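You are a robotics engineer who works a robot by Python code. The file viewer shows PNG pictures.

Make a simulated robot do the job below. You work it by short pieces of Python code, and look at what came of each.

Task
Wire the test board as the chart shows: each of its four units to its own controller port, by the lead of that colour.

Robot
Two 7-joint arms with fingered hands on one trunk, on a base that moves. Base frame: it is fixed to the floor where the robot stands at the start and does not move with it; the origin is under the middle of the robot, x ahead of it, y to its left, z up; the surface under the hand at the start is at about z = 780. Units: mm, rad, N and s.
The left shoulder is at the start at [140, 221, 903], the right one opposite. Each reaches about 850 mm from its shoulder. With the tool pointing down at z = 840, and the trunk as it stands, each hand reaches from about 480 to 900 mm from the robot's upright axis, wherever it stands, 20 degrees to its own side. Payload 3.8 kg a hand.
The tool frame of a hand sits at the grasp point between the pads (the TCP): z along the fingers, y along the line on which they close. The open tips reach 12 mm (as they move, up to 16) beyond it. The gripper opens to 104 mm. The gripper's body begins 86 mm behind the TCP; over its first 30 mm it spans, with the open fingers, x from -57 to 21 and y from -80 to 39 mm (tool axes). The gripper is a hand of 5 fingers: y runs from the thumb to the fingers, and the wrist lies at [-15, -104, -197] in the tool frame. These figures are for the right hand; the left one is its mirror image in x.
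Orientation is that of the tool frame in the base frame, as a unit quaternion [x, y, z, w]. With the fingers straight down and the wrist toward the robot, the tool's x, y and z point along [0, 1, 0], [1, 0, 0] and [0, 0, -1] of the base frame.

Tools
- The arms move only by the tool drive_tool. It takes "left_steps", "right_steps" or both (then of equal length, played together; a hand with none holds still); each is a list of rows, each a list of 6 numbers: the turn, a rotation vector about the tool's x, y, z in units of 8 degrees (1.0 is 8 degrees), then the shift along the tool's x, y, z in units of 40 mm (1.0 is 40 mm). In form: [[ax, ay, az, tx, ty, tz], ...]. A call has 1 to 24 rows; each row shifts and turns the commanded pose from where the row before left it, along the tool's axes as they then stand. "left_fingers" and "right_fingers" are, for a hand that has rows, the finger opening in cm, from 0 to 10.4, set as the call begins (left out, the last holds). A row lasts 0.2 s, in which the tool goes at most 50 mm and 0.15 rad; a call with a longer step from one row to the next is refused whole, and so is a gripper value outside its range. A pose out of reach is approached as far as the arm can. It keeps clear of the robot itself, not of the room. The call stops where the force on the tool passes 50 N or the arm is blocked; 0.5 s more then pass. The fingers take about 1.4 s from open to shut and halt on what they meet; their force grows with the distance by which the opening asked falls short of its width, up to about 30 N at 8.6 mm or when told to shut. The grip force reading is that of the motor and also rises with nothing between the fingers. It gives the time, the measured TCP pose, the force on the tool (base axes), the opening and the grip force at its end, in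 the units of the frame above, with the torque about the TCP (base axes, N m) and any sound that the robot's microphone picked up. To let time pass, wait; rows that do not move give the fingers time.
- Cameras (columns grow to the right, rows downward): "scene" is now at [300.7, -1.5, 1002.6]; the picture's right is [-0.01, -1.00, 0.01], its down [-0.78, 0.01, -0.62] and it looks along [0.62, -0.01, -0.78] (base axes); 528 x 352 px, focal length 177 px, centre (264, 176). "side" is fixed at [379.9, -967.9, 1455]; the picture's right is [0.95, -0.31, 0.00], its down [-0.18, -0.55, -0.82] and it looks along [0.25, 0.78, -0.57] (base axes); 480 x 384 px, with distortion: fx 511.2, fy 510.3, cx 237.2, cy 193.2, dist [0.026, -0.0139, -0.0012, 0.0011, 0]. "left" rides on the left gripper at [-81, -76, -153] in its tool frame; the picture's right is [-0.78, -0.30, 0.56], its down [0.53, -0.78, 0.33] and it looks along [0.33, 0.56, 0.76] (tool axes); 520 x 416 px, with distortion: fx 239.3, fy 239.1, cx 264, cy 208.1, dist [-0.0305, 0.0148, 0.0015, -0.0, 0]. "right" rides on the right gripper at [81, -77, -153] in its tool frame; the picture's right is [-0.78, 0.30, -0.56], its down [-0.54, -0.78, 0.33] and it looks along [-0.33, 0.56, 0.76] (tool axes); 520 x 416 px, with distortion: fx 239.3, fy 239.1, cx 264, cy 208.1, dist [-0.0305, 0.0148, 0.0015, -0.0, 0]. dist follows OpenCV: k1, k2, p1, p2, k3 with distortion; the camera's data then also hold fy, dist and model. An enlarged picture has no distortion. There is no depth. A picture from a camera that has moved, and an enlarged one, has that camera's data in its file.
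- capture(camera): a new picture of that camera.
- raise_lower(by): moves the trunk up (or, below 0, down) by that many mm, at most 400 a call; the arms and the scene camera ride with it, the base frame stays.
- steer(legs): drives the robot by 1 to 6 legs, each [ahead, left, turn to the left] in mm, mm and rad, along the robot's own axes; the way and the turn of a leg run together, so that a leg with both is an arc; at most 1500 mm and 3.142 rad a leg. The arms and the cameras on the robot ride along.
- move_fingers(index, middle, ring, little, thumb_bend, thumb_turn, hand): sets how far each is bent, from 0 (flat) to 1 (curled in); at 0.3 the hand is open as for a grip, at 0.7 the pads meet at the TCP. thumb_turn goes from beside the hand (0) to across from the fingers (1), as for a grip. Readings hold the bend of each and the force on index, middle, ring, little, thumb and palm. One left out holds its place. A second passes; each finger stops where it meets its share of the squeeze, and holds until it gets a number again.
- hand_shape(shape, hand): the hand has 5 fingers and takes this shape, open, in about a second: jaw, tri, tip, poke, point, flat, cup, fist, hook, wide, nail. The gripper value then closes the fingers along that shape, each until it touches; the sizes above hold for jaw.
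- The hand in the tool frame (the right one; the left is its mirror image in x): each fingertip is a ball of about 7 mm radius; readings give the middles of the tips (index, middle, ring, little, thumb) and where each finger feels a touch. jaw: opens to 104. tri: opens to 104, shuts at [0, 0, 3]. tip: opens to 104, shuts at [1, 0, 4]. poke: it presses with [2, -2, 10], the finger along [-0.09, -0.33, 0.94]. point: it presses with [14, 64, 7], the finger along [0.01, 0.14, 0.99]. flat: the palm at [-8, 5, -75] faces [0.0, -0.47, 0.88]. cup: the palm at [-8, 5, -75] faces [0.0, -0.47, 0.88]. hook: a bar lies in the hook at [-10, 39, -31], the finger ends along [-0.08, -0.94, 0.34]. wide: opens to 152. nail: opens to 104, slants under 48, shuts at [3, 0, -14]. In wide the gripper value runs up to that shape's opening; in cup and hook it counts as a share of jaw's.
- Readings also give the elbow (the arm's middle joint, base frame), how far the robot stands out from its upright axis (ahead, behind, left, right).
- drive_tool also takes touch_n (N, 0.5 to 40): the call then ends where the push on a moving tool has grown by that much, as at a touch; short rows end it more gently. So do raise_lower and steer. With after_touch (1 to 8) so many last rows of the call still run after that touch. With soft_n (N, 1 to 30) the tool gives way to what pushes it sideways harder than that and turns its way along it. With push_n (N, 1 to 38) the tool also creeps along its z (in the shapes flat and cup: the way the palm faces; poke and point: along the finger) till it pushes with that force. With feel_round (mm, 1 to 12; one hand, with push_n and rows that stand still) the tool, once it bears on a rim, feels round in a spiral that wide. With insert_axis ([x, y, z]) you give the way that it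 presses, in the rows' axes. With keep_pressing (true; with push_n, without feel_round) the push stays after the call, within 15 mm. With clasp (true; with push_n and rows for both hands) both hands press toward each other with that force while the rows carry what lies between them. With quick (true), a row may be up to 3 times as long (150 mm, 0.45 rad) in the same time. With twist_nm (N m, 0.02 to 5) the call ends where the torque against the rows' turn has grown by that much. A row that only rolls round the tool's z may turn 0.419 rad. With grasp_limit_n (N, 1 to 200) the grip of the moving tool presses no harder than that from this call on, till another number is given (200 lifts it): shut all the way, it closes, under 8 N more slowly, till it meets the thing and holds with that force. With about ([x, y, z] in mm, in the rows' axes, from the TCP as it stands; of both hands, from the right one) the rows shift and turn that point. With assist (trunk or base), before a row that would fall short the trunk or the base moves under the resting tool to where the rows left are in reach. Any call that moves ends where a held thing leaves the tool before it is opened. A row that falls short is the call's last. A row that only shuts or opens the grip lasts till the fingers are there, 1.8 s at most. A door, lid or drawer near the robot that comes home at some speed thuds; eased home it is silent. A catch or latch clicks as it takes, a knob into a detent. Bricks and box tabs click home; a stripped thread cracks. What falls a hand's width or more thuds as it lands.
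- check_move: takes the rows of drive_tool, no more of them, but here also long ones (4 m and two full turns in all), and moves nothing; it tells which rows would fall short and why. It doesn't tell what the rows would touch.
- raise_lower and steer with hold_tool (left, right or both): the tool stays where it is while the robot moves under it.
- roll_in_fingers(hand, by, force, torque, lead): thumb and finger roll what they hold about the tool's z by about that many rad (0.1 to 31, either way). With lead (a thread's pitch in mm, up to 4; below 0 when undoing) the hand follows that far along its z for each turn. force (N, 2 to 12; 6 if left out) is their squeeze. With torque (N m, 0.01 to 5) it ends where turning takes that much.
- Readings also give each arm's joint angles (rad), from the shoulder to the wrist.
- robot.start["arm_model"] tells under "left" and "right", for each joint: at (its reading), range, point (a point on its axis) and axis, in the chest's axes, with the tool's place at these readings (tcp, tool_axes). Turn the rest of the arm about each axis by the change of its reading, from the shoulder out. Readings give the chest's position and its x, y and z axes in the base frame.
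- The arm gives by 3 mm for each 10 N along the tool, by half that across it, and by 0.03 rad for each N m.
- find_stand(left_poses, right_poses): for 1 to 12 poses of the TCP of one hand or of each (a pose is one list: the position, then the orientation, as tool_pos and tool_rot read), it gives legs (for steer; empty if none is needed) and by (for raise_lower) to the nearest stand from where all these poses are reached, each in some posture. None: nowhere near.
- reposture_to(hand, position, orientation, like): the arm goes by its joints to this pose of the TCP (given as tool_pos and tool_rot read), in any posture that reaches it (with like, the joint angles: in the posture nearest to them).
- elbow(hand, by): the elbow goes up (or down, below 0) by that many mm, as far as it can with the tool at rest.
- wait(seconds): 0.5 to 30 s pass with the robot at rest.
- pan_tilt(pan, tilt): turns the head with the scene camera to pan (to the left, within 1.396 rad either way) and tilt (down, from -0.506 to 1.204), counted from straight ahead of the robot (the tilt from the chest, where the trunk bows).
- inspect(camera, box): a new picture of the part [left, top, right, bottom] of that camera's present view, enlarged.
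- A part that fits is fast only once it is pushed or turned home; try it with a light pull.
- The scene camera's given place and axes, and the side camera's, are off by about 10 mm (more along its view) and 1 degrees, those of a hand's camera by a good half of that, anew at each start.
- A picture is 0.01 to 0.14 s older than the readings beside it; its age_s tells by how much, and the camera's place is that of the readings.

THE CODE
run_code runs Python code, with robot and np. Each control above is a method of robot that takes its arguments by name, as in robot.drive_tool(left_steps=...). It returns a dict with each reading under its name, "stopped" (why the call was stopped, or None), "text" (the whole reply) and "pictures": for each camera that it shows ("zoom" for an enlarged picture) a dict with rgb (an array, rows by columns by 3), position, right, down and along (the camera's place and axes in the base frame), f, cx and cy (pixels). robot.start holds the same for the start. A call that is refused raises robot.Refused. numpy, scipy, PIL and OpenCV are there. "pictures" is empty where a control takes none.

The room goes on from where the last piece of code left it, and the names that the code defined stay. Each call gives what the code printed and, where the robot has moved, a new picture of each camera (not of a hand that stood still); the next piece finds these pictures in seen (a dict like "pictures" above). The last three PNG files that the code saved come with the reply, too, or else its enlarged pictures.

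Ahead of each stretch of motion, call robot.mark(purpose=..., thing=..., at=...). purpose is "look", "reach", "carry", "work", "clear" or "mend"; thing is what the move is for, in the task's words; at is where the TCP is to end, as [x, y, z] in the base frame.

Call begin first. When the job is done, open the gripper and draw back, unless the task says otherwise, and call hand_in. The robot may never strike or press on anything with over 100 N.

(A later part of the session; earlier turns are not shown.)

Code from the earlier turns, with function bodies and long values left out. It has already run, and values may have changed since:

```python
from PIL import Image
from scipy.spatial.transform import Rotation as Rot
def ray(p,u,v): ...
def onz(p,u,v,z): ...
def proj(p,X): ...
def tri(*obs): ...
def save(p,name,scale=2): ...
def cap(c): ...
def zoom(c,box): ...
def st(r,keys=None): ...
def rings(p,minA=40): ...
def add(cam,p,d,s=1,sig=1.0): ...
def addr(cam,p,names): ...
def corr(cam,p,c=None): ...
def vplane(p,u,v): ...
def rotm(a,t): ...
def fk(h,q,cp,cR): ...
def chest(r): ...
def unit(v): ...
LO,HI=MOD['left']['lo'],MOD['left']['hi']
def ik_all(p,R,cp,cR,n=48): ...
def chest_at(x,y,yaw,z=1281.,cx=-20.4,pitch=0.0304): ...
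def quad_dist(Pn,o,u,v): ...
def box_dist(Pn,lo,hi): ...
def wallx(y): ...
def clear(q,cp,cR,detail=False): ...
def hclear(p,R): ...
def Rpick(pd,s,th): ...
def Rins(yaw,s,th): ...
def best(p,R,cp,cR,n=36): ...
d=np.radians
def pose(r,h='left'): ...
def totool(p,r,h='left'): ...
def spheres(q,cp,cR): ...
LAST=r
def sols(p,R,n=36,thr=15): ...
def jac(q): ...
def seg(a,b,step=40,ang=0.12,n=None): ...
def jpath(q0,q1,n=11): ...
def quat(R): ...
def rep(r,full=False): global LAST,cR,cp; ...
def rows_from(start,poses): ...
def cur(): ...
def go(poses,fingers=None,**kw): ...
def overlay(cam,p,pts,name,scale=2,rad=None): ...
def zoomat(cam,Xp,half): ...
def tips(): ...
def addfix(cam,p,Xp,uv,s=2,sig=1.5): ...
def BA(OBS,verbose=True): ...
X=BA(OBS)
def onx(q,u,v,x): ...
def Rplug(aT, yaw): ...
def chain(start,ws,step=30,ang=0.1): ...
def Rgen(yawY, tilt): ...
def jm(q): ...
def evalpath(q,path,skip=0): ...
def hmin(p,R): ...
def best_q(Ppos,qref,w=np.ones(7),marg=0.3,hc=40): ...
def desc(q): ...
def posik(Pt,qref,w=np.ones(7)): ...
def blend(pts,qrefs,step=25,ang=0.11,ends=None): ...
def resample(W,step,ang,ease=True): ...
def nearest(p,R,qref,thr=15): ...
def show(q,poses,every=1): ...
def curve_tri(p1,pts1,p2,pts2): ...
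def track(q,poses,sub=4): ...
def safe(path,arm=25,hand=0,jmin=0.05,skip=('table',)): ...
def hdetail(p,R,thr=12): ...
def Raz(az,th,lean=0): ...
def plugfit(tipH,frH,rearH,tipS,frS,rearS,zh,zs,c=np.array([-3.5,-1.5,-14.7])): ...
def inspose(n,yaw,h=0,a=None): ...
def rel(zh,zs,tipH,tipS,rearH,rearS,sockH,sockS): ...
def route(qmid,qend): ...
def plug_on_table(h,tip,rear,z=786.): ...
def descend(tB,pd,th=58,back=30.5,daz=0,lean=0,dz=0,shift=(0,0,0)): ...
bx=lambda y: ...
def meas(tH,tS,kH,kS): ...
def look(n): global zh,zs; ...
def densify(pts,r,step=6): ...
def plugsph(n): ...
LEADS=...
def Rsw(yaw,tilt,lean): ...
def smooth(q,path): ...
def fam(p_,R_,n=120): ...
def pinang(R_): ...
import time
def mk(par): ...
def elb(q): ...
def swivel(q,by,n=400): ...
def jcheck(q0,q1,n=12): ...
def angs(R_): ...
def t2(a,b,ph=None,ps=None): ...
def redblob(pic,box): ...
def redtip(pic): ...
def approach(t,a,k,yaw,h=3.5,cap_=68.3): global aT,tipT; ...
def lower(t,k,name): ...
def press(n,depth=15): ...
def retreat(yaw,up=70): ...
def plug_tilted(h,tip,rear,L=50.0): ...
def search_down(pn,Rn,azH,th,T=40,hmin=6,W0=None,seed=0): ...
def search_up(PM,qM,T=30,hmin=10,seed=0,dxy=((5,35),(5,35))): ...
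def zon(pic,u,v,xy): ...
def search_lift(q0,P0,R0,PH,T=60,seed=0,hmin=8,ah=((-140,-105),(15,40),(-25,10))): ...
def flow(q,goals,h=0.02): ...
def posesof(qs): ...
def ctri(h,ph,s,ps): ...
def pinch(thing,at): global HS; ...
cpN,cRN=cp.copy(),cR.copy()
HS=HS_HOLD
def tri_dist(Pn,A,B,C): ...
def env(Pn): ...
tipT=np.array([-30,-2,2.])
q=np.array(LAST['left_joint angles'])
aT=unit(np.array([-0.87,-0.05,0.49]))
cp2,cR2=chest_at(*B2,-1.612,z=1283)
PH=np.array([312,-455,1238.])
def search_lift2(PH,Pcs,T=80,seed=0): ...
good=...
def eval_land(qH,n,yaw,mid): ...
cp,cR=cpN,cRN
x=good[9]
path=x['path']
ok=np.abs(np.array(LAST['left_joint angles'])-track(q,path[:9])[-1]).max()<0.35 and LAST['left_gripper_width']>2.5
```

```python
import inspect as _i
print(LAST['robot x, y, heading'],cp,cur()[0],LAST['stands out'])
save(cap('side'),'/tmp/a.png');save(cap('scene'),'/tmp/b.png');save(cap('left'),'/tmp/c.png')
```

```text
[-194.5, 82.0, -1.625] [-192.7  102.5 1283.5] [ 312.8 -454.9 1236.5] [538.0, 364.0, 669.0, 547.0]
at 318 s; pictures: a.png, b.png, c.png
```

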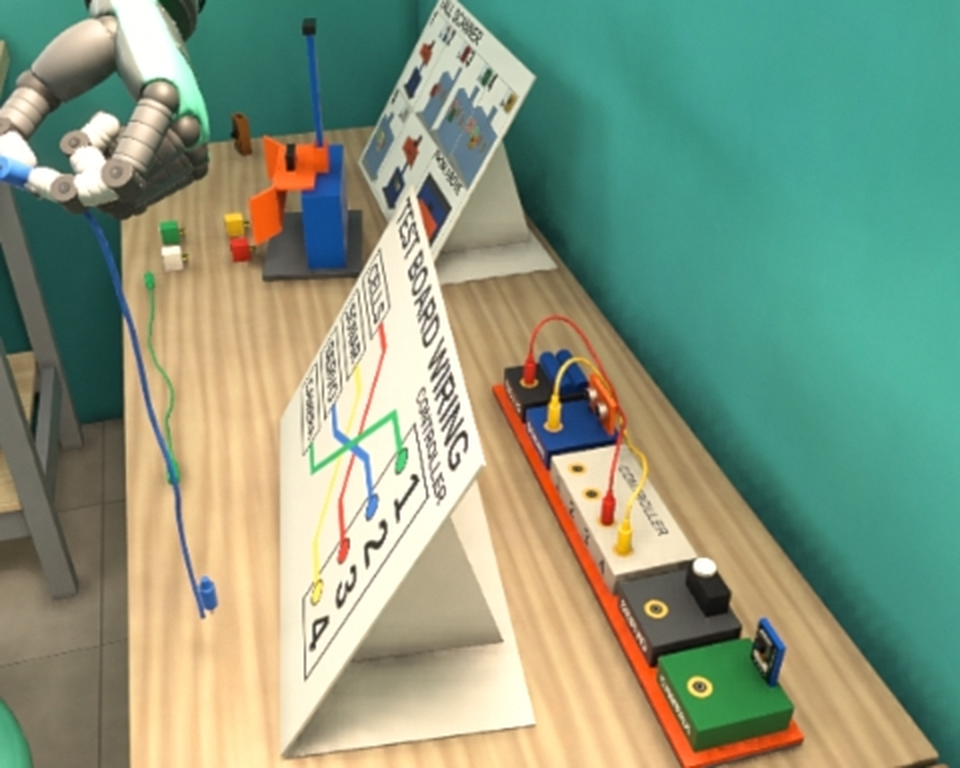

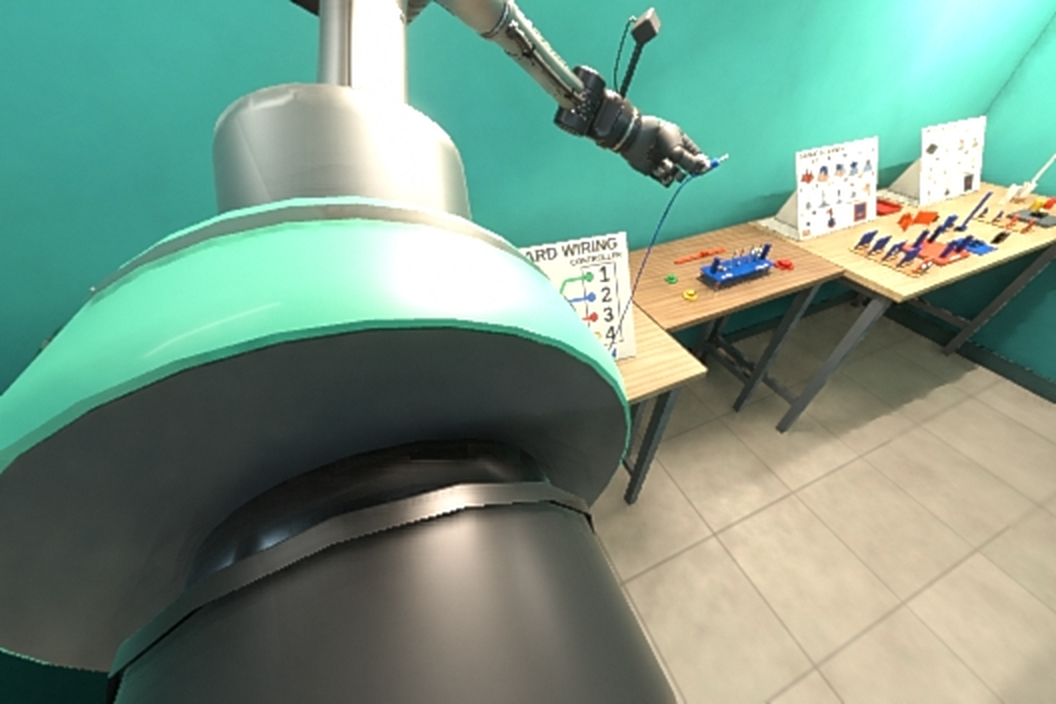

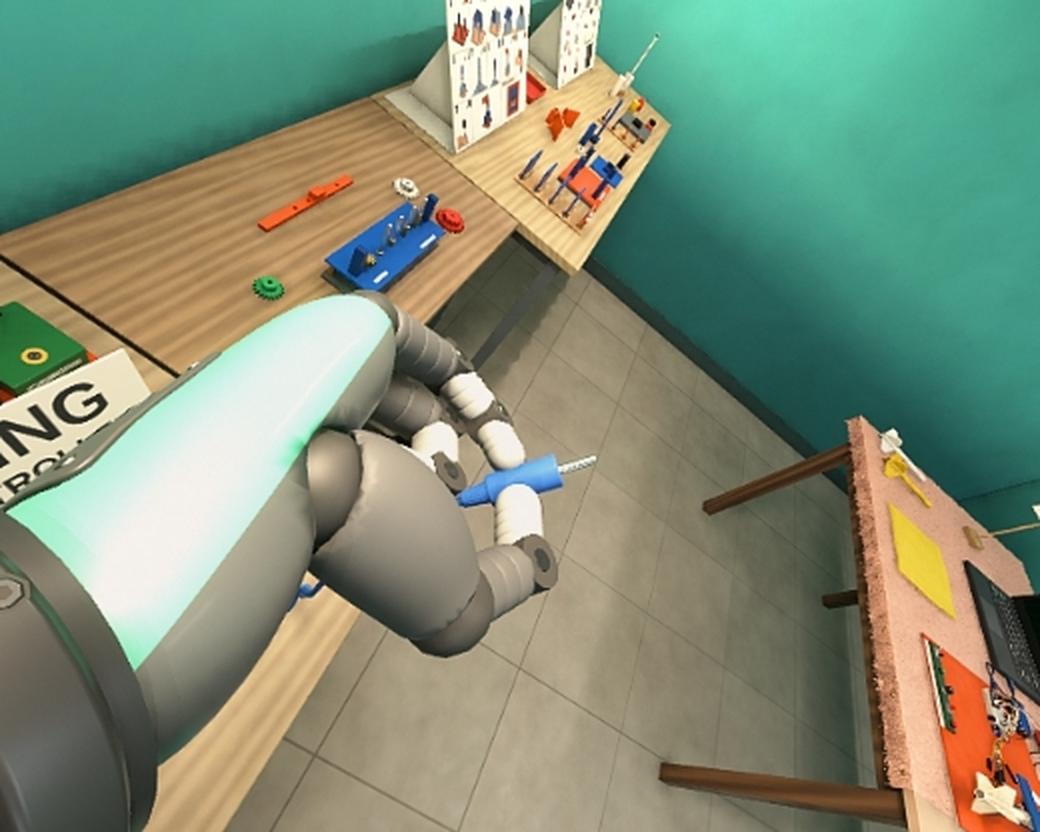

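```python
x0,y0,hd=LAST['robot x, y, heading'];f_=np.array([np.cos(hd),np.sin(hd)]);l_=np.array([-np.sin(hd),np.cos(hd)])
B2=np.array([109.,-235.]);M_=np.array([x0,y0])+190*f_;dv=B2-M_;turn=-1.61-hd
f2_=np.array([np.cos(hd+turn/2),np.sin(hd+turn/2)]);l2_=np.array([-f2_[1],f2_[0]])
legs=[[190,0,0],[float(dv@f2_),float(dv@l2_),float(turn)]];print(legs)
q=np.array(LAST['left_joint angles']);mn=999
for P_ in list(np.linspace([x0,y0],M_,5))+list(np.linspace(M_,B2,8)):
    c1,R1_=chest_at(P_[0],P_[1],hd,z=cp[2]);c=clear(q,c1,R1_,True);k=min(c,key=c.get);print(P_.round(),k,int(c[k]),fk('left',q,c1,R1_)[0].round());mn=min(mn,c[k])
assert mn>30
robot.mark(purpose='carry',thing="blue lead's first plug to SERVO",at=[float(v) for v in inspose('SERVO',-37,25)[0]])
r=robot.steer(legs=legs);rep(r);print(LAST['robot x, y, heading'])
```

```text
[[190, 0, 0], [112.49026874305424, 319.39372745773187, 0.014999999999999902]]
[-194.   82.] self 223 [ 312. -455. 1236.]
[-197.   35.] self 223 [ 309. -503. 1236.]
[-200.  -13.] self 223 [ 307. -550. 1236.]
[-202.  -60.] self 223 [ 304. -597. 1236.]
[-205. -108.] self 223 [ 301. -645. 1236.]
[-205. -108.] self 223 [ 301. -645. 1236.]
[-160. -126.] self 223 [ 346. -663. 1236.]
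[-115. -144.] self 223 [ 391. -681. 1236.]
[ -70. -162.] self 223 [ 436. -699. 1236.]
[ -25. -180.] self 223 [ 481. -718. 1236.]
[  19. -199.] self 223 [ 526. -736. 1236.]
[  64. -217.] wall 192 [ 570. -754. 1236.]
[ 109. -235.] wall 147 [ 615. -772. 1236.]
t 323.2 stop None | p [ 633.3 -762.7 1233.6] F [-0.5, -0.4, -0.6] w 5.0 g 8.3 ff [7.2, 0.1, 0.1, 0.0, 6.6, 0.0]
   q [-0.17  2.32 -0.59  1.44  0.81  0.74  2.81] el [554.1, -332.0, 1460.0] wall 135 hand wall 98 chest [ 114.5 -219.1 1283.8]
[111.8, -240.4, -1.594]
at 324 s; pictures: scene, right, left, side
```

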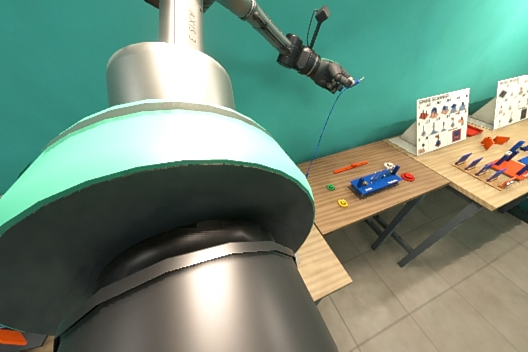

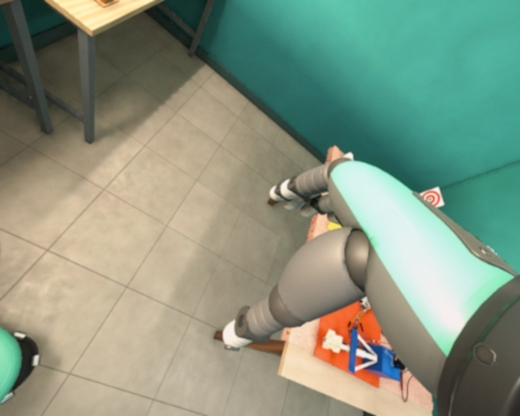

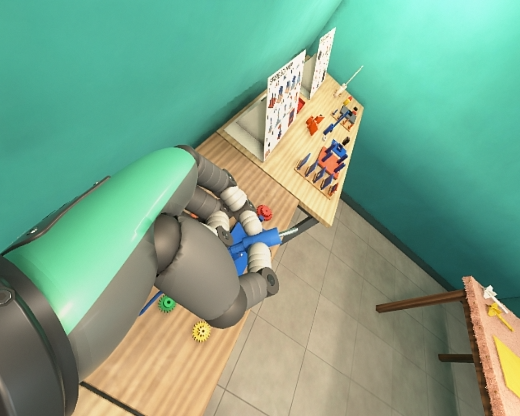

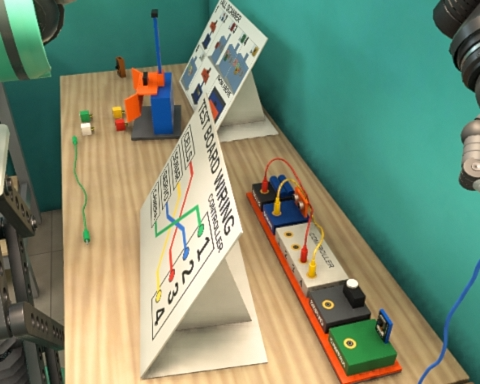

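```python
cpN,cRN=cp.copy(),cR.copy()
ims=[]
for i in range(6):
    z_=zoom('left',[60,250,260,410]);ims.append(z_['rgb'])
Image.fromarray(np.vstack([np.hstack(ims[:3]),np.hstack(ims[3:])])).save('/tmp/a.png')
save(cap('side'),'/tmp/b.png')
save(zoom('scene',[260,60,420,260]),'/tmp/c.png')
qH=np.array(LAST['left_joint angles']);print(angs(cur()[1]))
mid=[np.array(x,float) for x in [(678,-700,1130),(722,-600,1040),(735,-510,955)]]
for yaw in (-34,-36,-38,-40):
    print(yaw,eval_land(qH,'SERVO',yaw,mid),{k:v for k,v in hclear(*inspose('SERVO',yaw,-15)).items() if v<40})
```

```text
(-143, 25, 12)
-34 ({'jm': np.float64(0.23), 'arm': 25, 'hand': 19, 'err': np.float64(0.0), 'q': array([ 0.99,  1.85, -2.33,  1.82,  1.72,  1.  , -1.33])}, 31) {'table': 25, 'board': 8, 'parts': 20, 'yellow': 2, 'red': 28}
-36 ({'jm': np.float64(0.23), 'arm': 30, 'hand': 18, 'err': np.float64(0.0), 'q': array([ 0.99,  1.85, -2.33,  1.8 ,  1.67,  1.  , -1.3 ])}, 34) {'table': 25, 'board': 8, 'parts': 19, 'yellow': 1, 'red': 24}
-38 ({'jm': np.float64(0.24), 'arm': 34, 'hand': 17, 'err': np.float64(0.0), 'q': array([ 0.98,  1.85, -2.33,  1.78,  1.62,  1.  , -1.27])}, 39) {'table': 25, 'board': 8, 'parts': 18, 'yellow': 0, 'red': 21}
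-40 ({'jm': np.float64(0.24), 'arm': 38, 'hand': 17, 'err': np.float64(0.0), 'q': array([ 0.96,  1.84, -2.32,  1.76,  1.57,  1.  , -1.23])}, 43) {'table': 25, 'board': 8, 'parts': 17, 'yellow': -1, 'red': 18}
at 333 s; pictures: a.png, b.png, c.png
```

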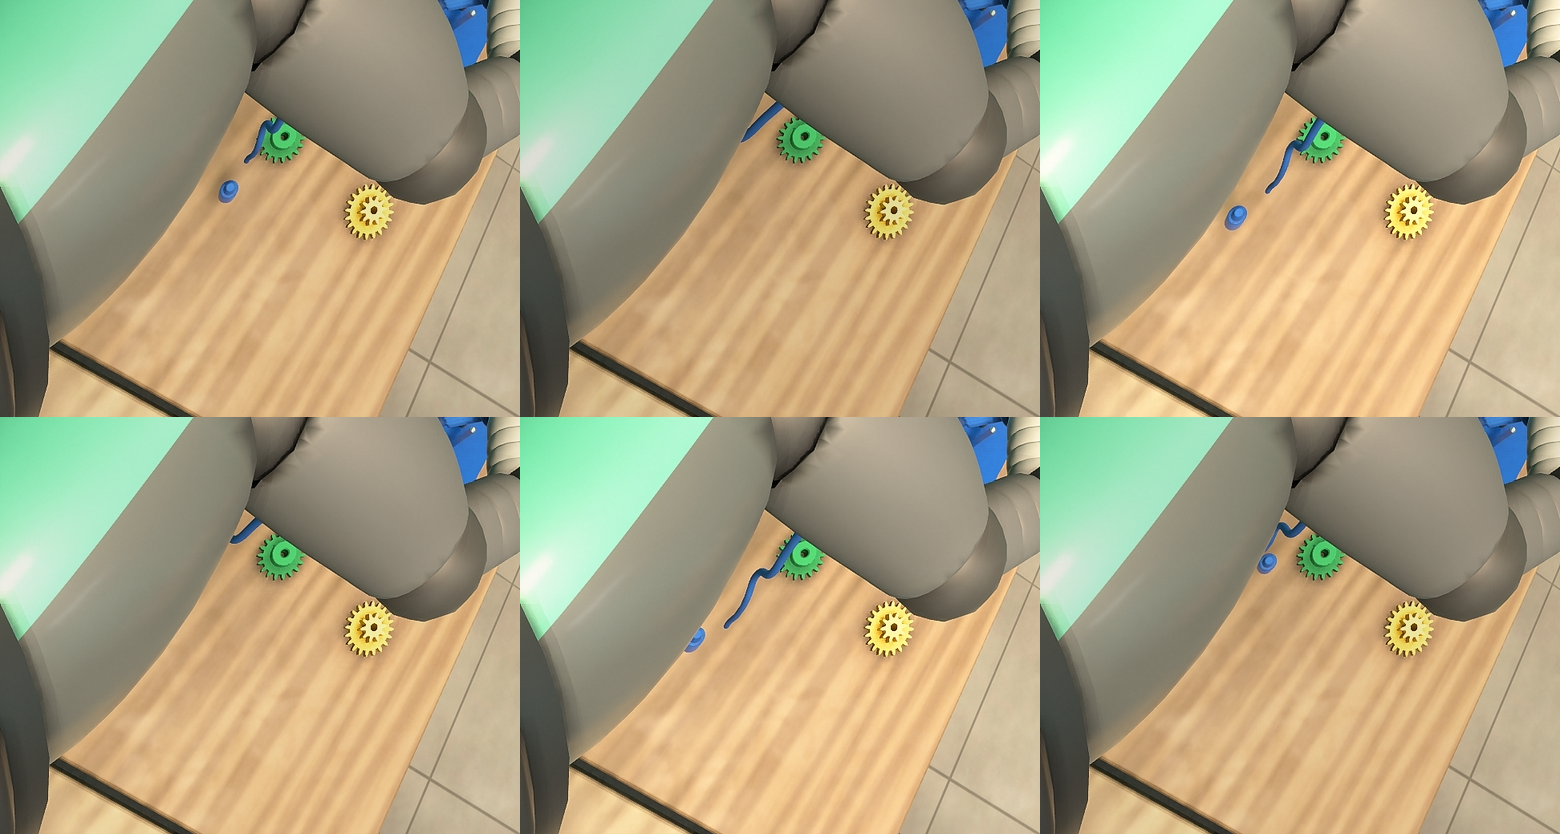

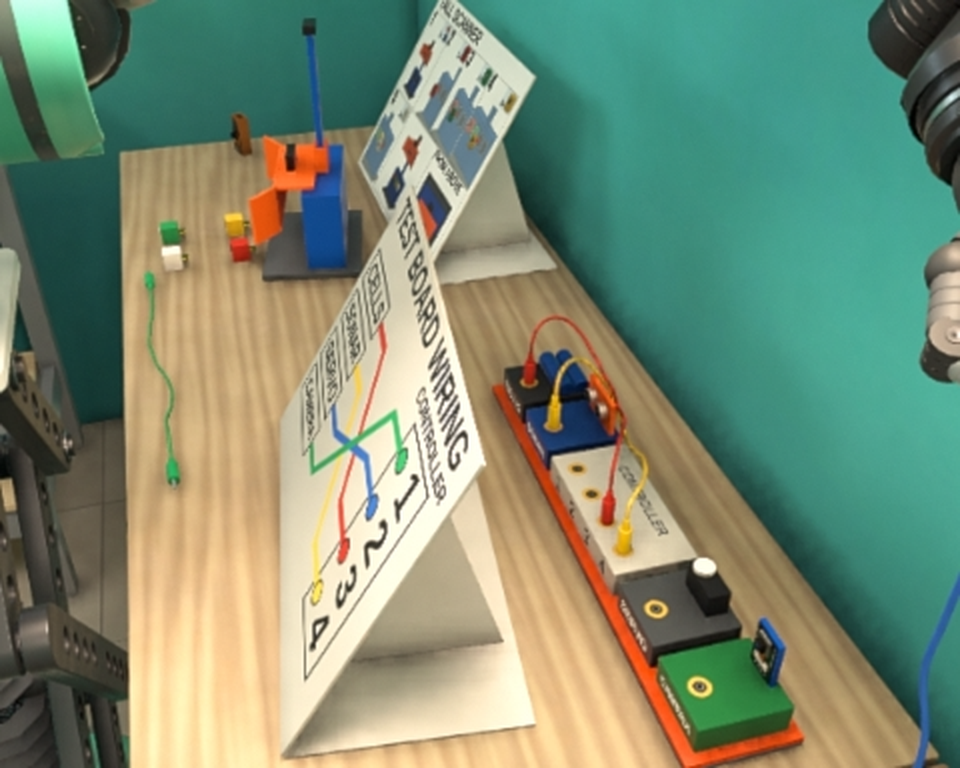

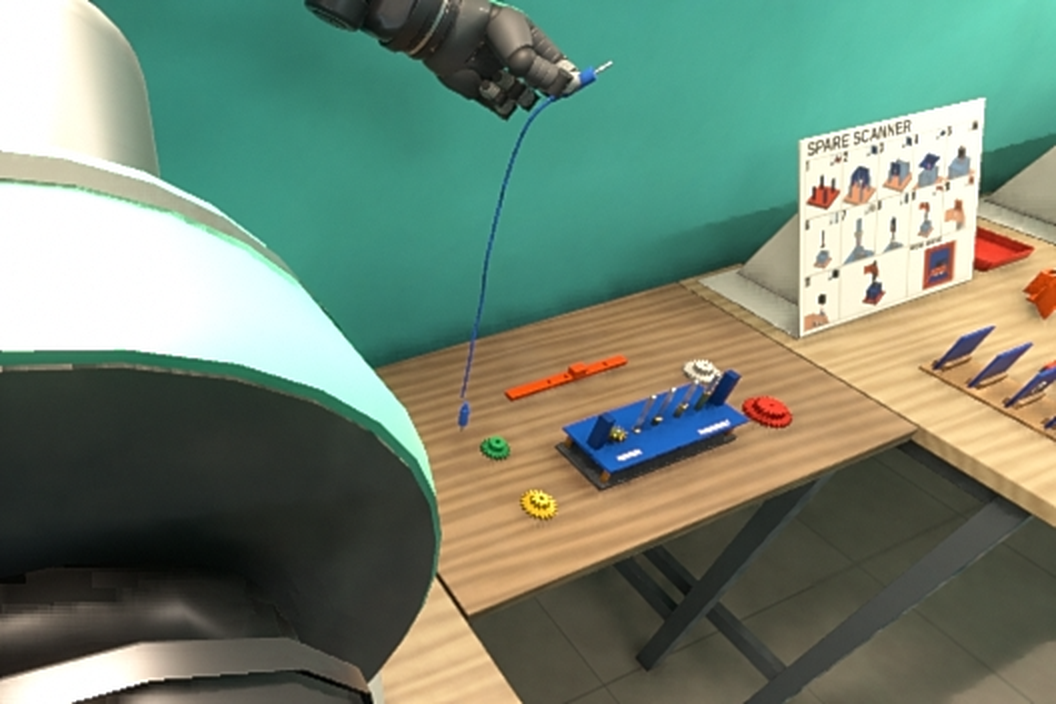

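```python
print(tipT,aT)
for yaw in (-20,-25,-30,-34,-38,-45,-55,-65):
    p_,R_=inspose('SERVO',yaw,-14)
    H_=HS[:,:3]@R_.T+p_;D=env(H_)['yellow']-HS[:,3];i=np.argsort(D)[:3]
    print(yaw,[(HS[j].round(),H_[j].round(),round(D[j],1)) for j in i[:2]],{k:v for k,v in hclear(p_,R_).items() if v<40})
print(LEADS['yellow'].round()[::3])
```

```text
[-30.  -2.   2.] [-0.87 -0.05  0.49]
-20 [(array([ -2., -40., -38.,   9.]), array([ 693., -411.,  848.]), np.float64(13.1)), (array([ -2., -44., -56.,  11.]), array([ 680., -402.,  857.]), np.float64(14.1))] {'chart': 23, 'table': 26, 'board': 9, 'parts': 28, 'yellow': 13}
-25 [(array([ -2., -44., -56.,  11.]), array([ 685., -400.,  857.]), np.float64(9.4)), (array([ -2., -40., -38.,   9.]), array([ 697., -411.,  848.]), np.float64(11.6))] {'chart': 34, 'table': 26, 'board': 9, 'parts': 26, 'yellow': 9}
-30 [(array([ -2., -44., -56.,  11.]), array([ 690., -399.,  857.]), np.float64(5.0)), (array([ -2., -40., -38.,   9.]), array([ 701., -411.,  848.]), np.float64(11.0))] {'table': 26, 'board': 9, 'parts': 23, 'yellow': 5, 'red': 35}
-34 [(array([ -2., -44., -56.,  11.]), array([ 694., -399.,  857.]), np.float64(2.0)), (array([ -2., -40., -38.,   9.]), array([ 704., -411.,  848.]), np.float64(11.2))] {'table': 26, 'board': 9, 'parts': 20, 'yellow': 2, 'red': 28}
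-38 [(array([ -2., -44., -56.,  11.]), array([ 698., -399.,  857.]), np.float64(-0.1)), (array([ -2., -40., -38.,   9.]), array([ 707., -412.,  848.]), np.float64(12.0))] {'table': 26, 'board': 9, 'parts': 18, 'yellow': 0, 'red': 21}
-45 [(array([ -2., -44., -56.,  11.]), array([ 705., -399.,  857.]), np.float64(-0.9)), (array([ -3., -33., -78.,  15.]), array([ 683., -392.,  867.]), np.float64(4.8))] {'table': 28, 'board': 9, 'parts': 14, 'yellow': -1, 'red': 11}
-55 [(array([ -3., -33., -78.,  15.]), array([ 695., -391.,  867.]), np.float64(-6.1)), (array([ -2., -44., -56.,  11.]), array([ 715., -401.,  857.]), np.float64(4.9))] {'table': 28, 'board': -2, 'parts': 7, 'yellow': -6, 'red': -3}
-65 [(array([ -3., -33., -78.,  15.]), array([ 706., -391.,  867.]), np.float64(-10.4)), (array([  15.,  -35., -118.,   32.]), array([ 699., -366.,  902.]), np.float64(1.3))] {'table': 28, 'board': -13, 'parts': 1, 'yellow': -10, 'red': -9}
[[ 703. -386.  826.    6.]
 [ 703. -386.  848.    4.]
 [ 712. -202.  833.    6.]
 [ 712. -202.  854.    3.]
 [ 705. -385.  870.    2.]
 [ 716. -376.  874.    2.]
 [ 729. -361.  873.    2.]
 [ 739. -347.  867.    2.]
 [ 744. -331.  862.    2.]
 [ 748. -313.  858.    2.]
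 [ 752. -297.  852.    2.]
 [ 757. -282.  843.    2.]
 [ 763. -268.  832.    2.]
 [ 771. -254.  826.    2.]
 [ 780. -237.  825.    2.]
 [ 783. -221.  826.    2.]
 [ 783. -206.  837.    2.]
 [ 782. -197.  853.    2.]
 [ 772. -193.  869.    2.]
 [ 759. -191.  881.    2.]
 [ 742. -192.  886.    2.]
 [ 724. -197.  883.    2.]
 [ 715. -201.  869.    2.]]
at 333 s; pictures: none, as the robot has not moved
```

```python
for yaw in (-26,-30,-33):
    pI,RI=inspose('SERVO',yaw,-14)
    for q0 in ([1.0,1.85,-2.33,1.8,1.7,1.0,-1.3],[0.6,1.8,-2.1,1.8,1.7,1.2,-1.3],[0.2,1.7,-1.85,1.8,1.7,1.4,-1.3],[-0.1,1.6,-1.65,1.8,1.8,1.5,-1.3]):
        qq=track(posik(pI,np.array(q0)),[(pI,RI)],10)[-1];c=clear(qq,cp,cR,True);k=min(c,key=c.get)
        print(yaw,qq,'jm',round(jm(qq),2),k,int(c[k]),'el',elb(qq).round())
print(elb(qH),LO,HI)
```

```text
-26 [ 1.01  1.65 -2.45  1.75  2.01  1.16 -1.39] jm 0.12 chart 16 el [ 627. -258. 1265.]
-26 [ 0.63  1.63 -2.1   1.75  2.03  1.19 -1.38] jm 0.47 chart 16 el [ 627. -267. 1266.]
-26 [ 0.29  1.62 -1.77  1.75  2.04  1.2  -1.37] jm 0.76 chart 16 el [ 627. -272. 1266.]
-26 [ 0.03  1.62 -1.52  1.75  2.05  1.21 -1.36] jm 0.76 chart 16 el [ 627. -275. 1266.]
-30 [ 1.    1.65 -2.45  1.72  1.92  1.15 -1.34] jm 0.12 chart 23 el [ 627. -257. 1266.]
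-30 [ 0.62  1.63 -2.1   1.72  1.94  1.18 -1.33] jm 0.46 chart 23 el [ 628. -266. 1266.]
-30 [ 0.28  1.62 -1.77  1.72  1.96  1.2  -1.33] jm 0.79 chart 23 el [ 627. -271. 1267.]
-30 [ 0.02  1.62 -1.53  1.72  1.96  1.21 -1.32] jm 0.79 chart 23 el [ 627. -275. 1267.]
-33 [ 0.99  1.65 -2.45  1.7   1.85  1.15 -1.31] jm 0.12 chart 28 el [ 627. -257. 1266.]
-33 [ 0.61  1.63 -2.11  1.7   1.87  1.17 -1.3 ] jm 0.46 chart 29 el [ 628. -266. 1267.]
-33 [ 0.27  1.62 -1.78  1.7   1.89  1.19 -1.29] jm 0.79 chart 29 el [ 627. -271. 1267.]
-33 [ 0.02  1.62 -1.54  1.7   1.9   1.2  -1.29] jm 0.81 chart 29 el [ 627. -274. 1267.]
[ 557.35 -333.53 1460.62] [-1.15 -0.4  -2.57  0.03 -2.86 -2.01 -3.  ] [2.97 2.57 2.57 2.51 2.86 2.01 3.  ]
at 333 s; pictures: none, as the robot has not moved
```

```python
ims=[]
for i in range(6):
    z_=zoom('scene',[300,150,360,210]);ims.append(z_['rgb'])
Image.fromarray(np.vstack([np.hstack(ims[:3]),np.hstack(ims[3:])])).save('/tmp/a.png')
zl_=zoom('left',[100,290,200,370]);save(zl_,'/tmp/b.png');print(ims[0].shape)
```

```text
(352, 528, 3)
at 341 s; pictures: a.png, b.png
```

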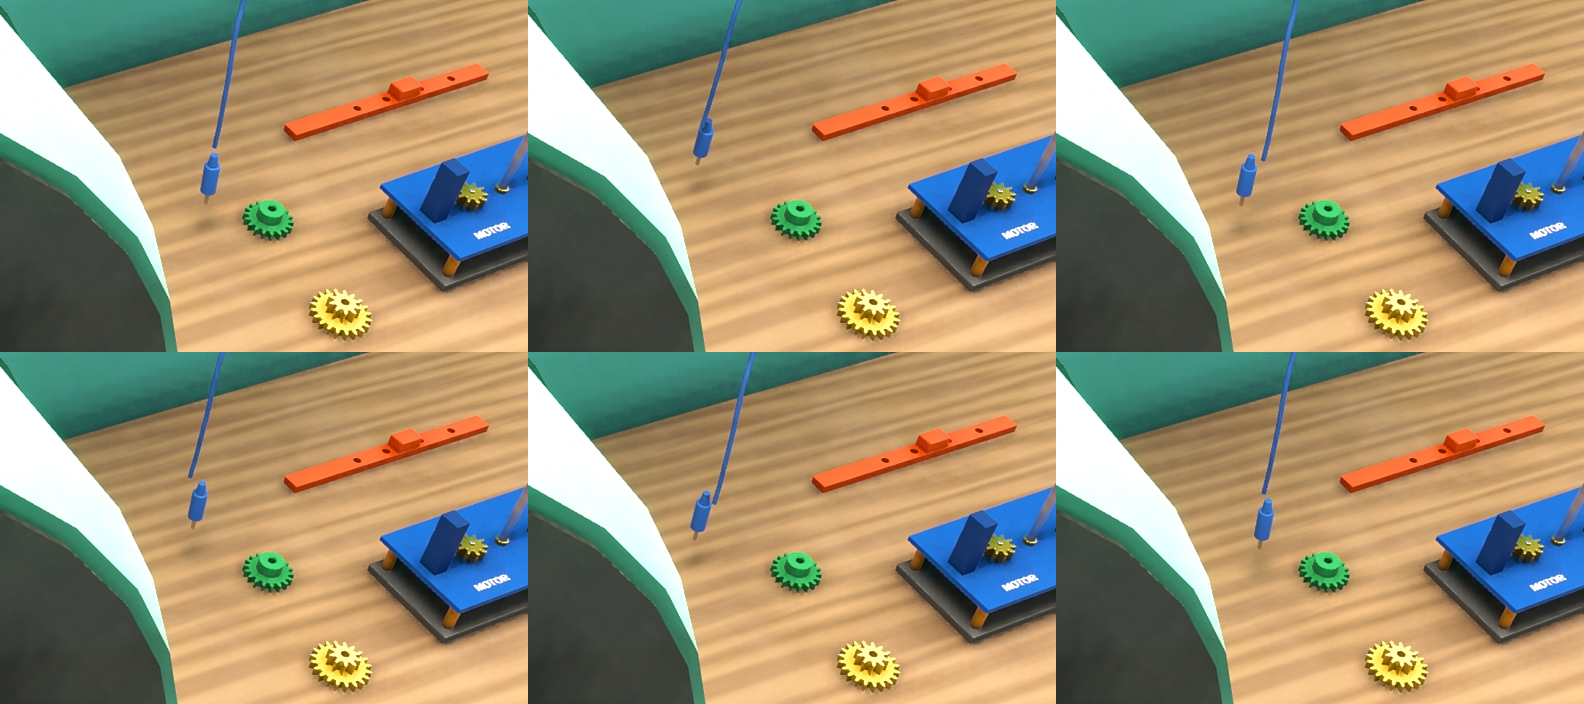

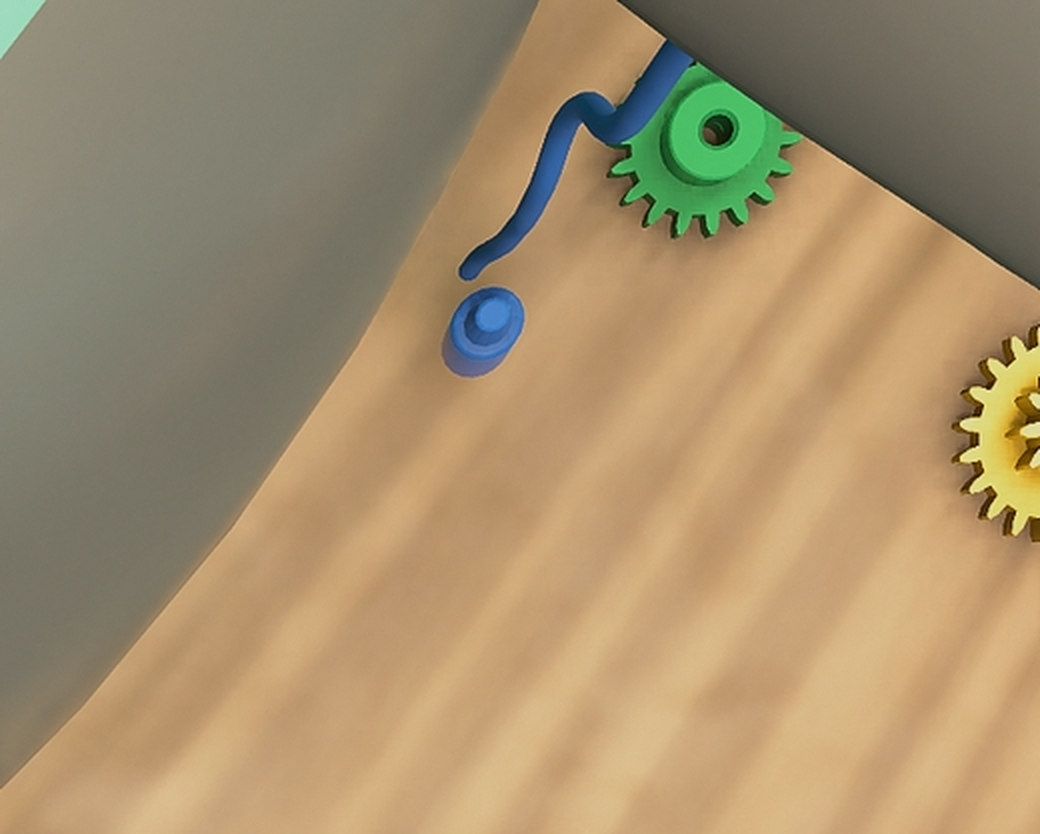

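```python
r=robot.wait(seconds=8);rep(r)
zsc=zoom('scene',[300,150,360,210]);save(zsc,'/tmp/a.png')
zl_=zoom('left',[100,290,200,370]);save(zl_,'/tmp/b.png')
P2,R2=cur();qH=np.array(LAST['left_joint angles'])
pI,RI=inspose('SERVO',-31,26);qI=track(posik(pI,np.array([0.04,1.64,-1.75,1.6,1.8,1.3,-1.26])),[(pI,RI)],10)[-1]
mid=[np.array(x,float) for x in [(675,-700,1130),(722,-600,1040),(735,-510,955)]]
land=blend([P2+[8,-5,-40]]+mid+[pI],[qH,None,0.6*qH+0.4*qI,None,qI],step=24,ang=0.11,ends=(R2,RI))
land=[(P2+[3,-2,-10],R2),(P2+[6,-4,-26],R2),(P2+[8,-5,-40],R2)]+land
qs=track(qH,land,3)
for w,x in list(zip(land,qs))[::2]:
    c=clear(x,cp,cR,True);k=min(c,key=c.get);h=hclear(*w);kh=min(h,key=h.get);print(w[0].round(),angs(w[1]),k,int(c[k]),kh,h[kh],x)
print(len(land))
```

```text
t 351.0 stop None | p [ 631.6 -762.6 1234.9] F [0.1, 0.5, -1.0] w 5.1 g 7.8 ff [7.3, 0.0, 0.0, 0.0, 6.5, 0.0]
   q [-0.17  2.32 -0.59  1.44  0.81  0.74  2.81] el [558.1, -329.6, 1462.2] wall 136 hand wall 100 chest [ 113.8 -218.  1283.5]
[ 635. -765. 1225.] (-143, 25, 11) wall 133 wall 97 [-0.19  2.3  -0.58  1.42  0.81  0.73  2.79]
[ 640. -768. 1195.] (-143, 25, 11) wall 127 wall 92 [-0.25  2.23 -0.54  1.4   0.8   0.71  2.74]
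[ 650. -748. 1175.] (-144, 28, 9) wall 117 wall 81 [-0.2   2.18 -0.6   1.41  0.78  0.72  2.64]
[ 667. -715. 1144.] (-147, 33, 3) wall 103 wall 67 [-0.1   2.12 -0.71  1.43  0.74  0.73  2.43]
[ 684. -683. 1114.] (-151, 40, -4) wall 93 wall 57 [ 0.03  2.07 -0.86  1.45  0.73  0.74  2.17]
[ 702. -650. 1085.] (-156, 47, -12) wall 86 wall 50 [ 0.16  2.04 -1.02  1.47  0.75  0.73  1.87]
[ 716. -618. 1057.] (-163, 54, -19) wall 86 wall 50 [ 0.3   2.03 -1.2   1.51  0.8   0.73  1.54]
[ 725. -588. 1029.] (-170, 59, -24) wall 92 wall 57 [ 0.43  2.03 -1.37  1.56  0.88  0.73  1.18]
[ 730. -559. 1004.] (-179, 62, -28) wall 103 wall 70 [ 0.55  2.04 -1.54  1.62  0.98  0.74  0.81]
[ 734. -533.  981.] (-188, 60, -29) wall 118 chart 59 [ 0.66  2.04 -1.71  1.68  1.09  0.74  0.42]
[ 735. -513.  958.] (-196, 56, -28) chart 121 chart 42 [ 0.77  2.04 -1.86  1.73  1.22  0.76  0.03]
[ 733. -496.  935.] (-202, 49, -24) chart 89 chart 50 [ 0.86  2.02 -2.01  1.77  1.37  0.79 -0.38]
[ 726. -482.  911.] (-207, 41, -17) chart 57 chart 51 [ 0.93  1.98 -2.14  1.81  1.54  0.86 -0.79]
[ 716. -470.  888.] (-210, 34, -9) chart 31 yellow 31 [ 0.97  1.9  -2.26  1.84  1.7   0.95 -1.16]
[ 710. -464.  873.] (-211, 29, -3) chart 19 yellow 21 [ 0.98  1.84 -2.32  1.85  1.8   1.01 -1.37]
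29
at 351 s; pictures: scene, side, a.png, b.png
```

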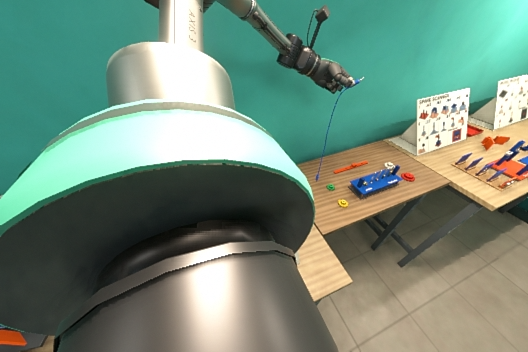

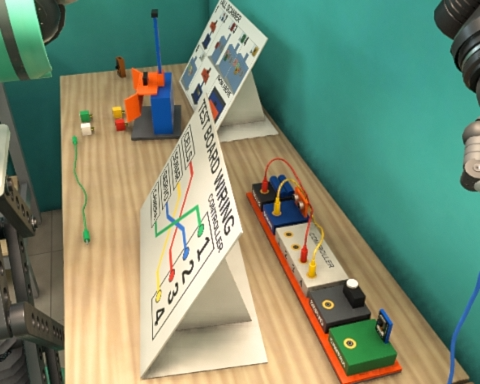

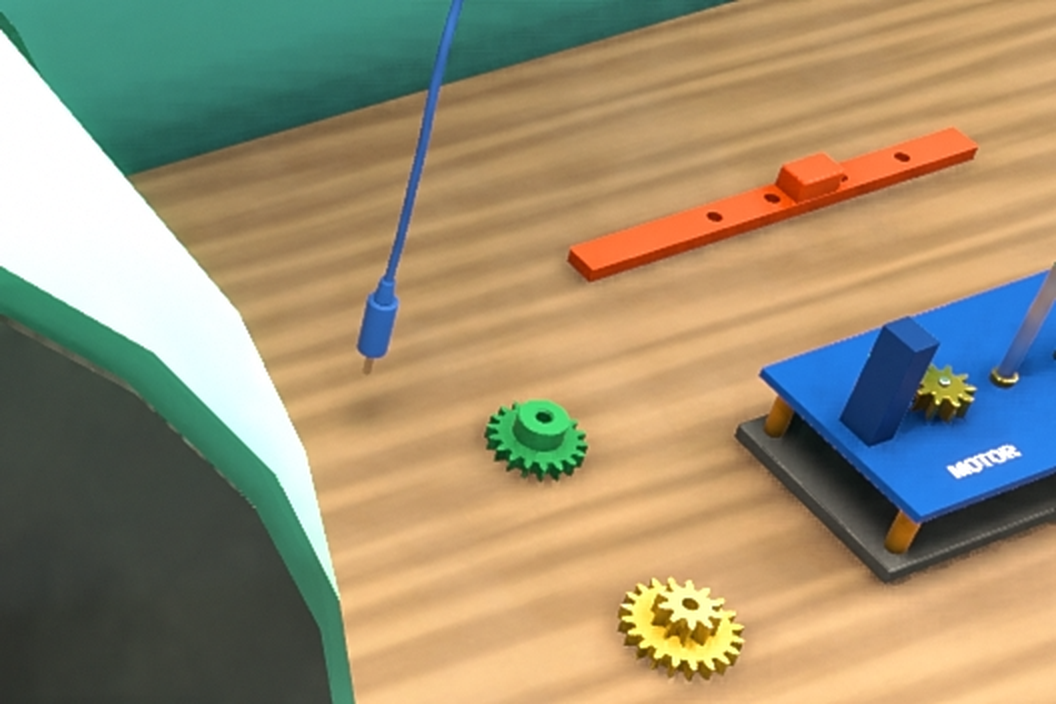

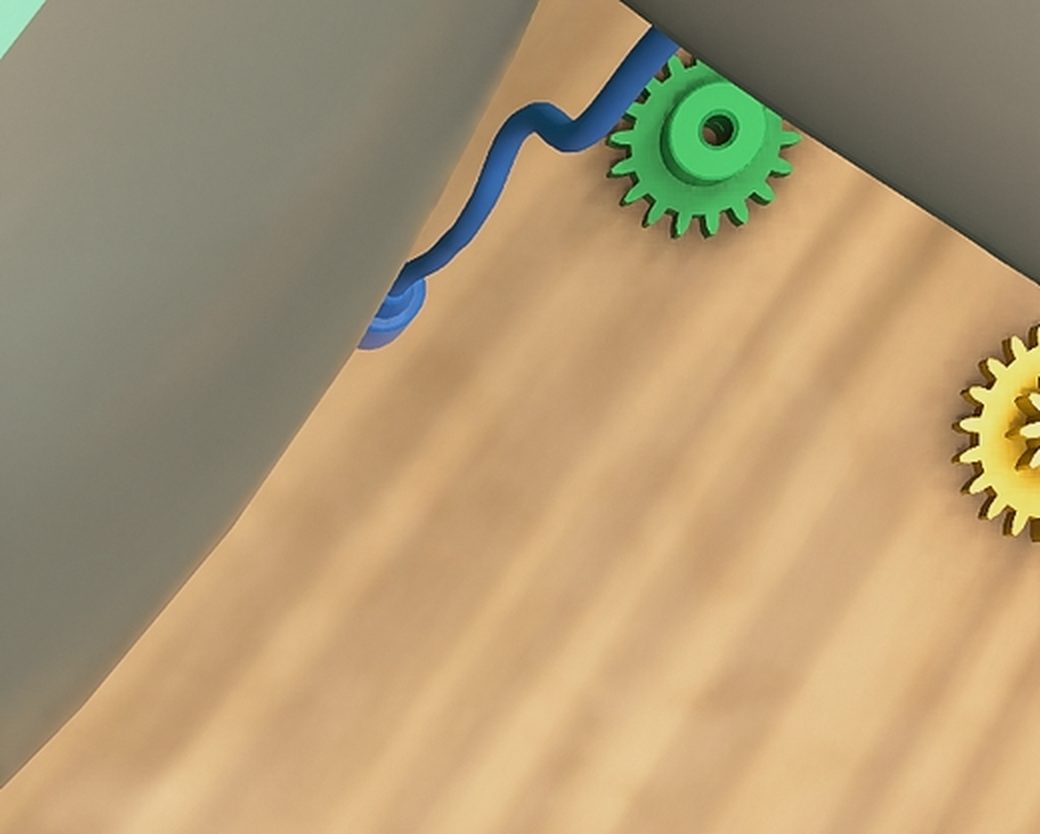

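```python
tl,e_=tri((corr('scene',zsc),387/2,285/2),(corr('left',zl_),400/2,295/2));print('tail',tl,e_)
pI,RI=inspose('SERVO',-34,26);qI=track(posik(pI,np.array([0.04,1.64,-1.75,1.6,1.8,1.3,-1.26])),[(pI,RI)],10)[-1]
land=blend([P2+[8,-5,-40]]+mid+[pI],[qH,None,0.6*qH+0.4*qI,None,qI],step=24,ang=0.11,ends=(R2,RI))
land=[(P2+[3,-2,-10],R2),(P2+[6,-4,-26],R2),(P2+[8,-5,-40],R2)]+land
safe(land,arm=22,hand=10)
assert abs(tl[0]-675)<30 and abs(tl[1]+740)<30
r=go(land[:18])
save(zoom('scene',[280,120,370,210]),'/tmp/a.png')
```

```text
tail [ 664.2  -728.86  864.47] [0.1, 0.1]
check: rows 29 arm 26 hand 19 jm 0.24 err 0.0 q_end [ 0.98  1.85 -2.33  1.82  1.72  1.   -1.33]
t 355.5 stop None | p [ 731.4 -546.8  993.3] F [0.6, -0.6, -0.6] w 5.1 g 7.8 ff [7.2, 0.0, 0.0, 0.0, 6.4, 0.1]
   q [ 0.61  2.04 -1.62  1.63  0.97  0.74  0.67] el [607.8, -213.1, 1368.7] wall 106 hand wall 74 chest [ 113.7 -217.8 1283.6]
    {"left joints allow a turn about the tool's z of": [4.712, -0.698]}
at 356 s; pictures: scene, left, side, a.png
```

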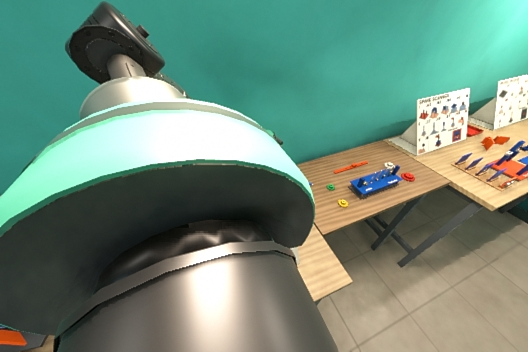

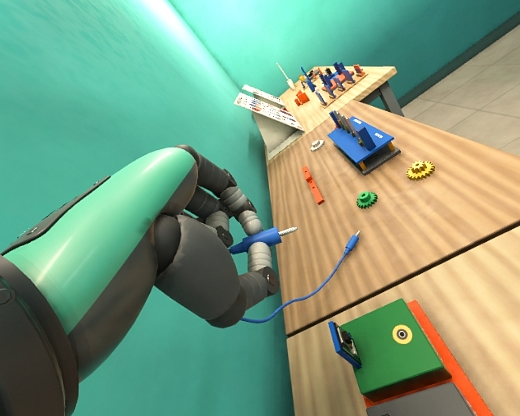

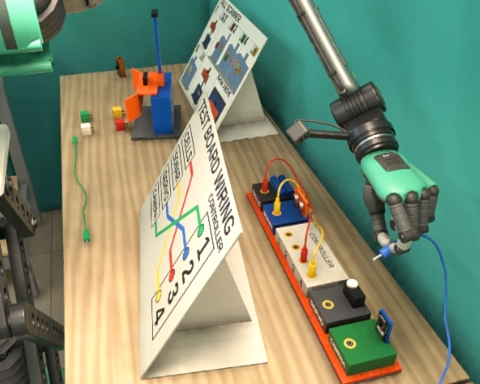

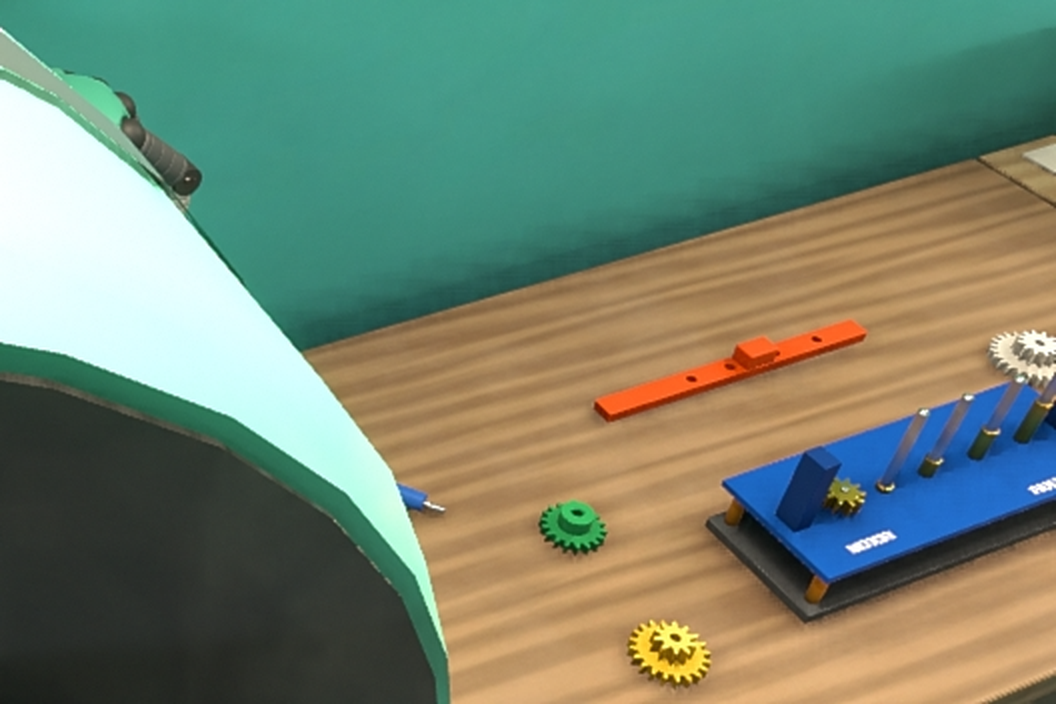

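```python
zfree=zoom('left',[310,205,390,275]);save(zfree,'/tmp/c.png')
safe(land[18:],arm=22,hand=10)
r=go(land[18:])
n='SERVO'
zh=zoom('left',[220,180,340,300]);zs=zoomat('side',X[n]+[0,0,25],40);save(zh,'/tmp/a.png');save(zs,'/tmp/b.png')
```

```text
check: rows 11 arm 25 hand 19 jm 0.19 err 0.0 q_end [ 1.06  1.87 -2.38  1.82  1.7   0.97 -1.33]
t 358.2 stop None | p [ 710.5 -462.1  873.9] F [-0.7, 0.2, -0.6] w 5.1 g 7.3 ff [7.5, 0.0, 0.1, 0.0, 6.9, 0.0]
   q [ 0.83  1.82 -2.21  1.83  1.76  1.04 -1.32] el [626.7, -222.4, 1300.3] chart 25 hand yellow 19 chest [ 112.2 -217.4 1282.1]
    {"left joints allow a turn about the tool's z of": [1.222, -1.92]}
at 358 s; pictures: scene, left, side, c.png, a.png, b.png
```

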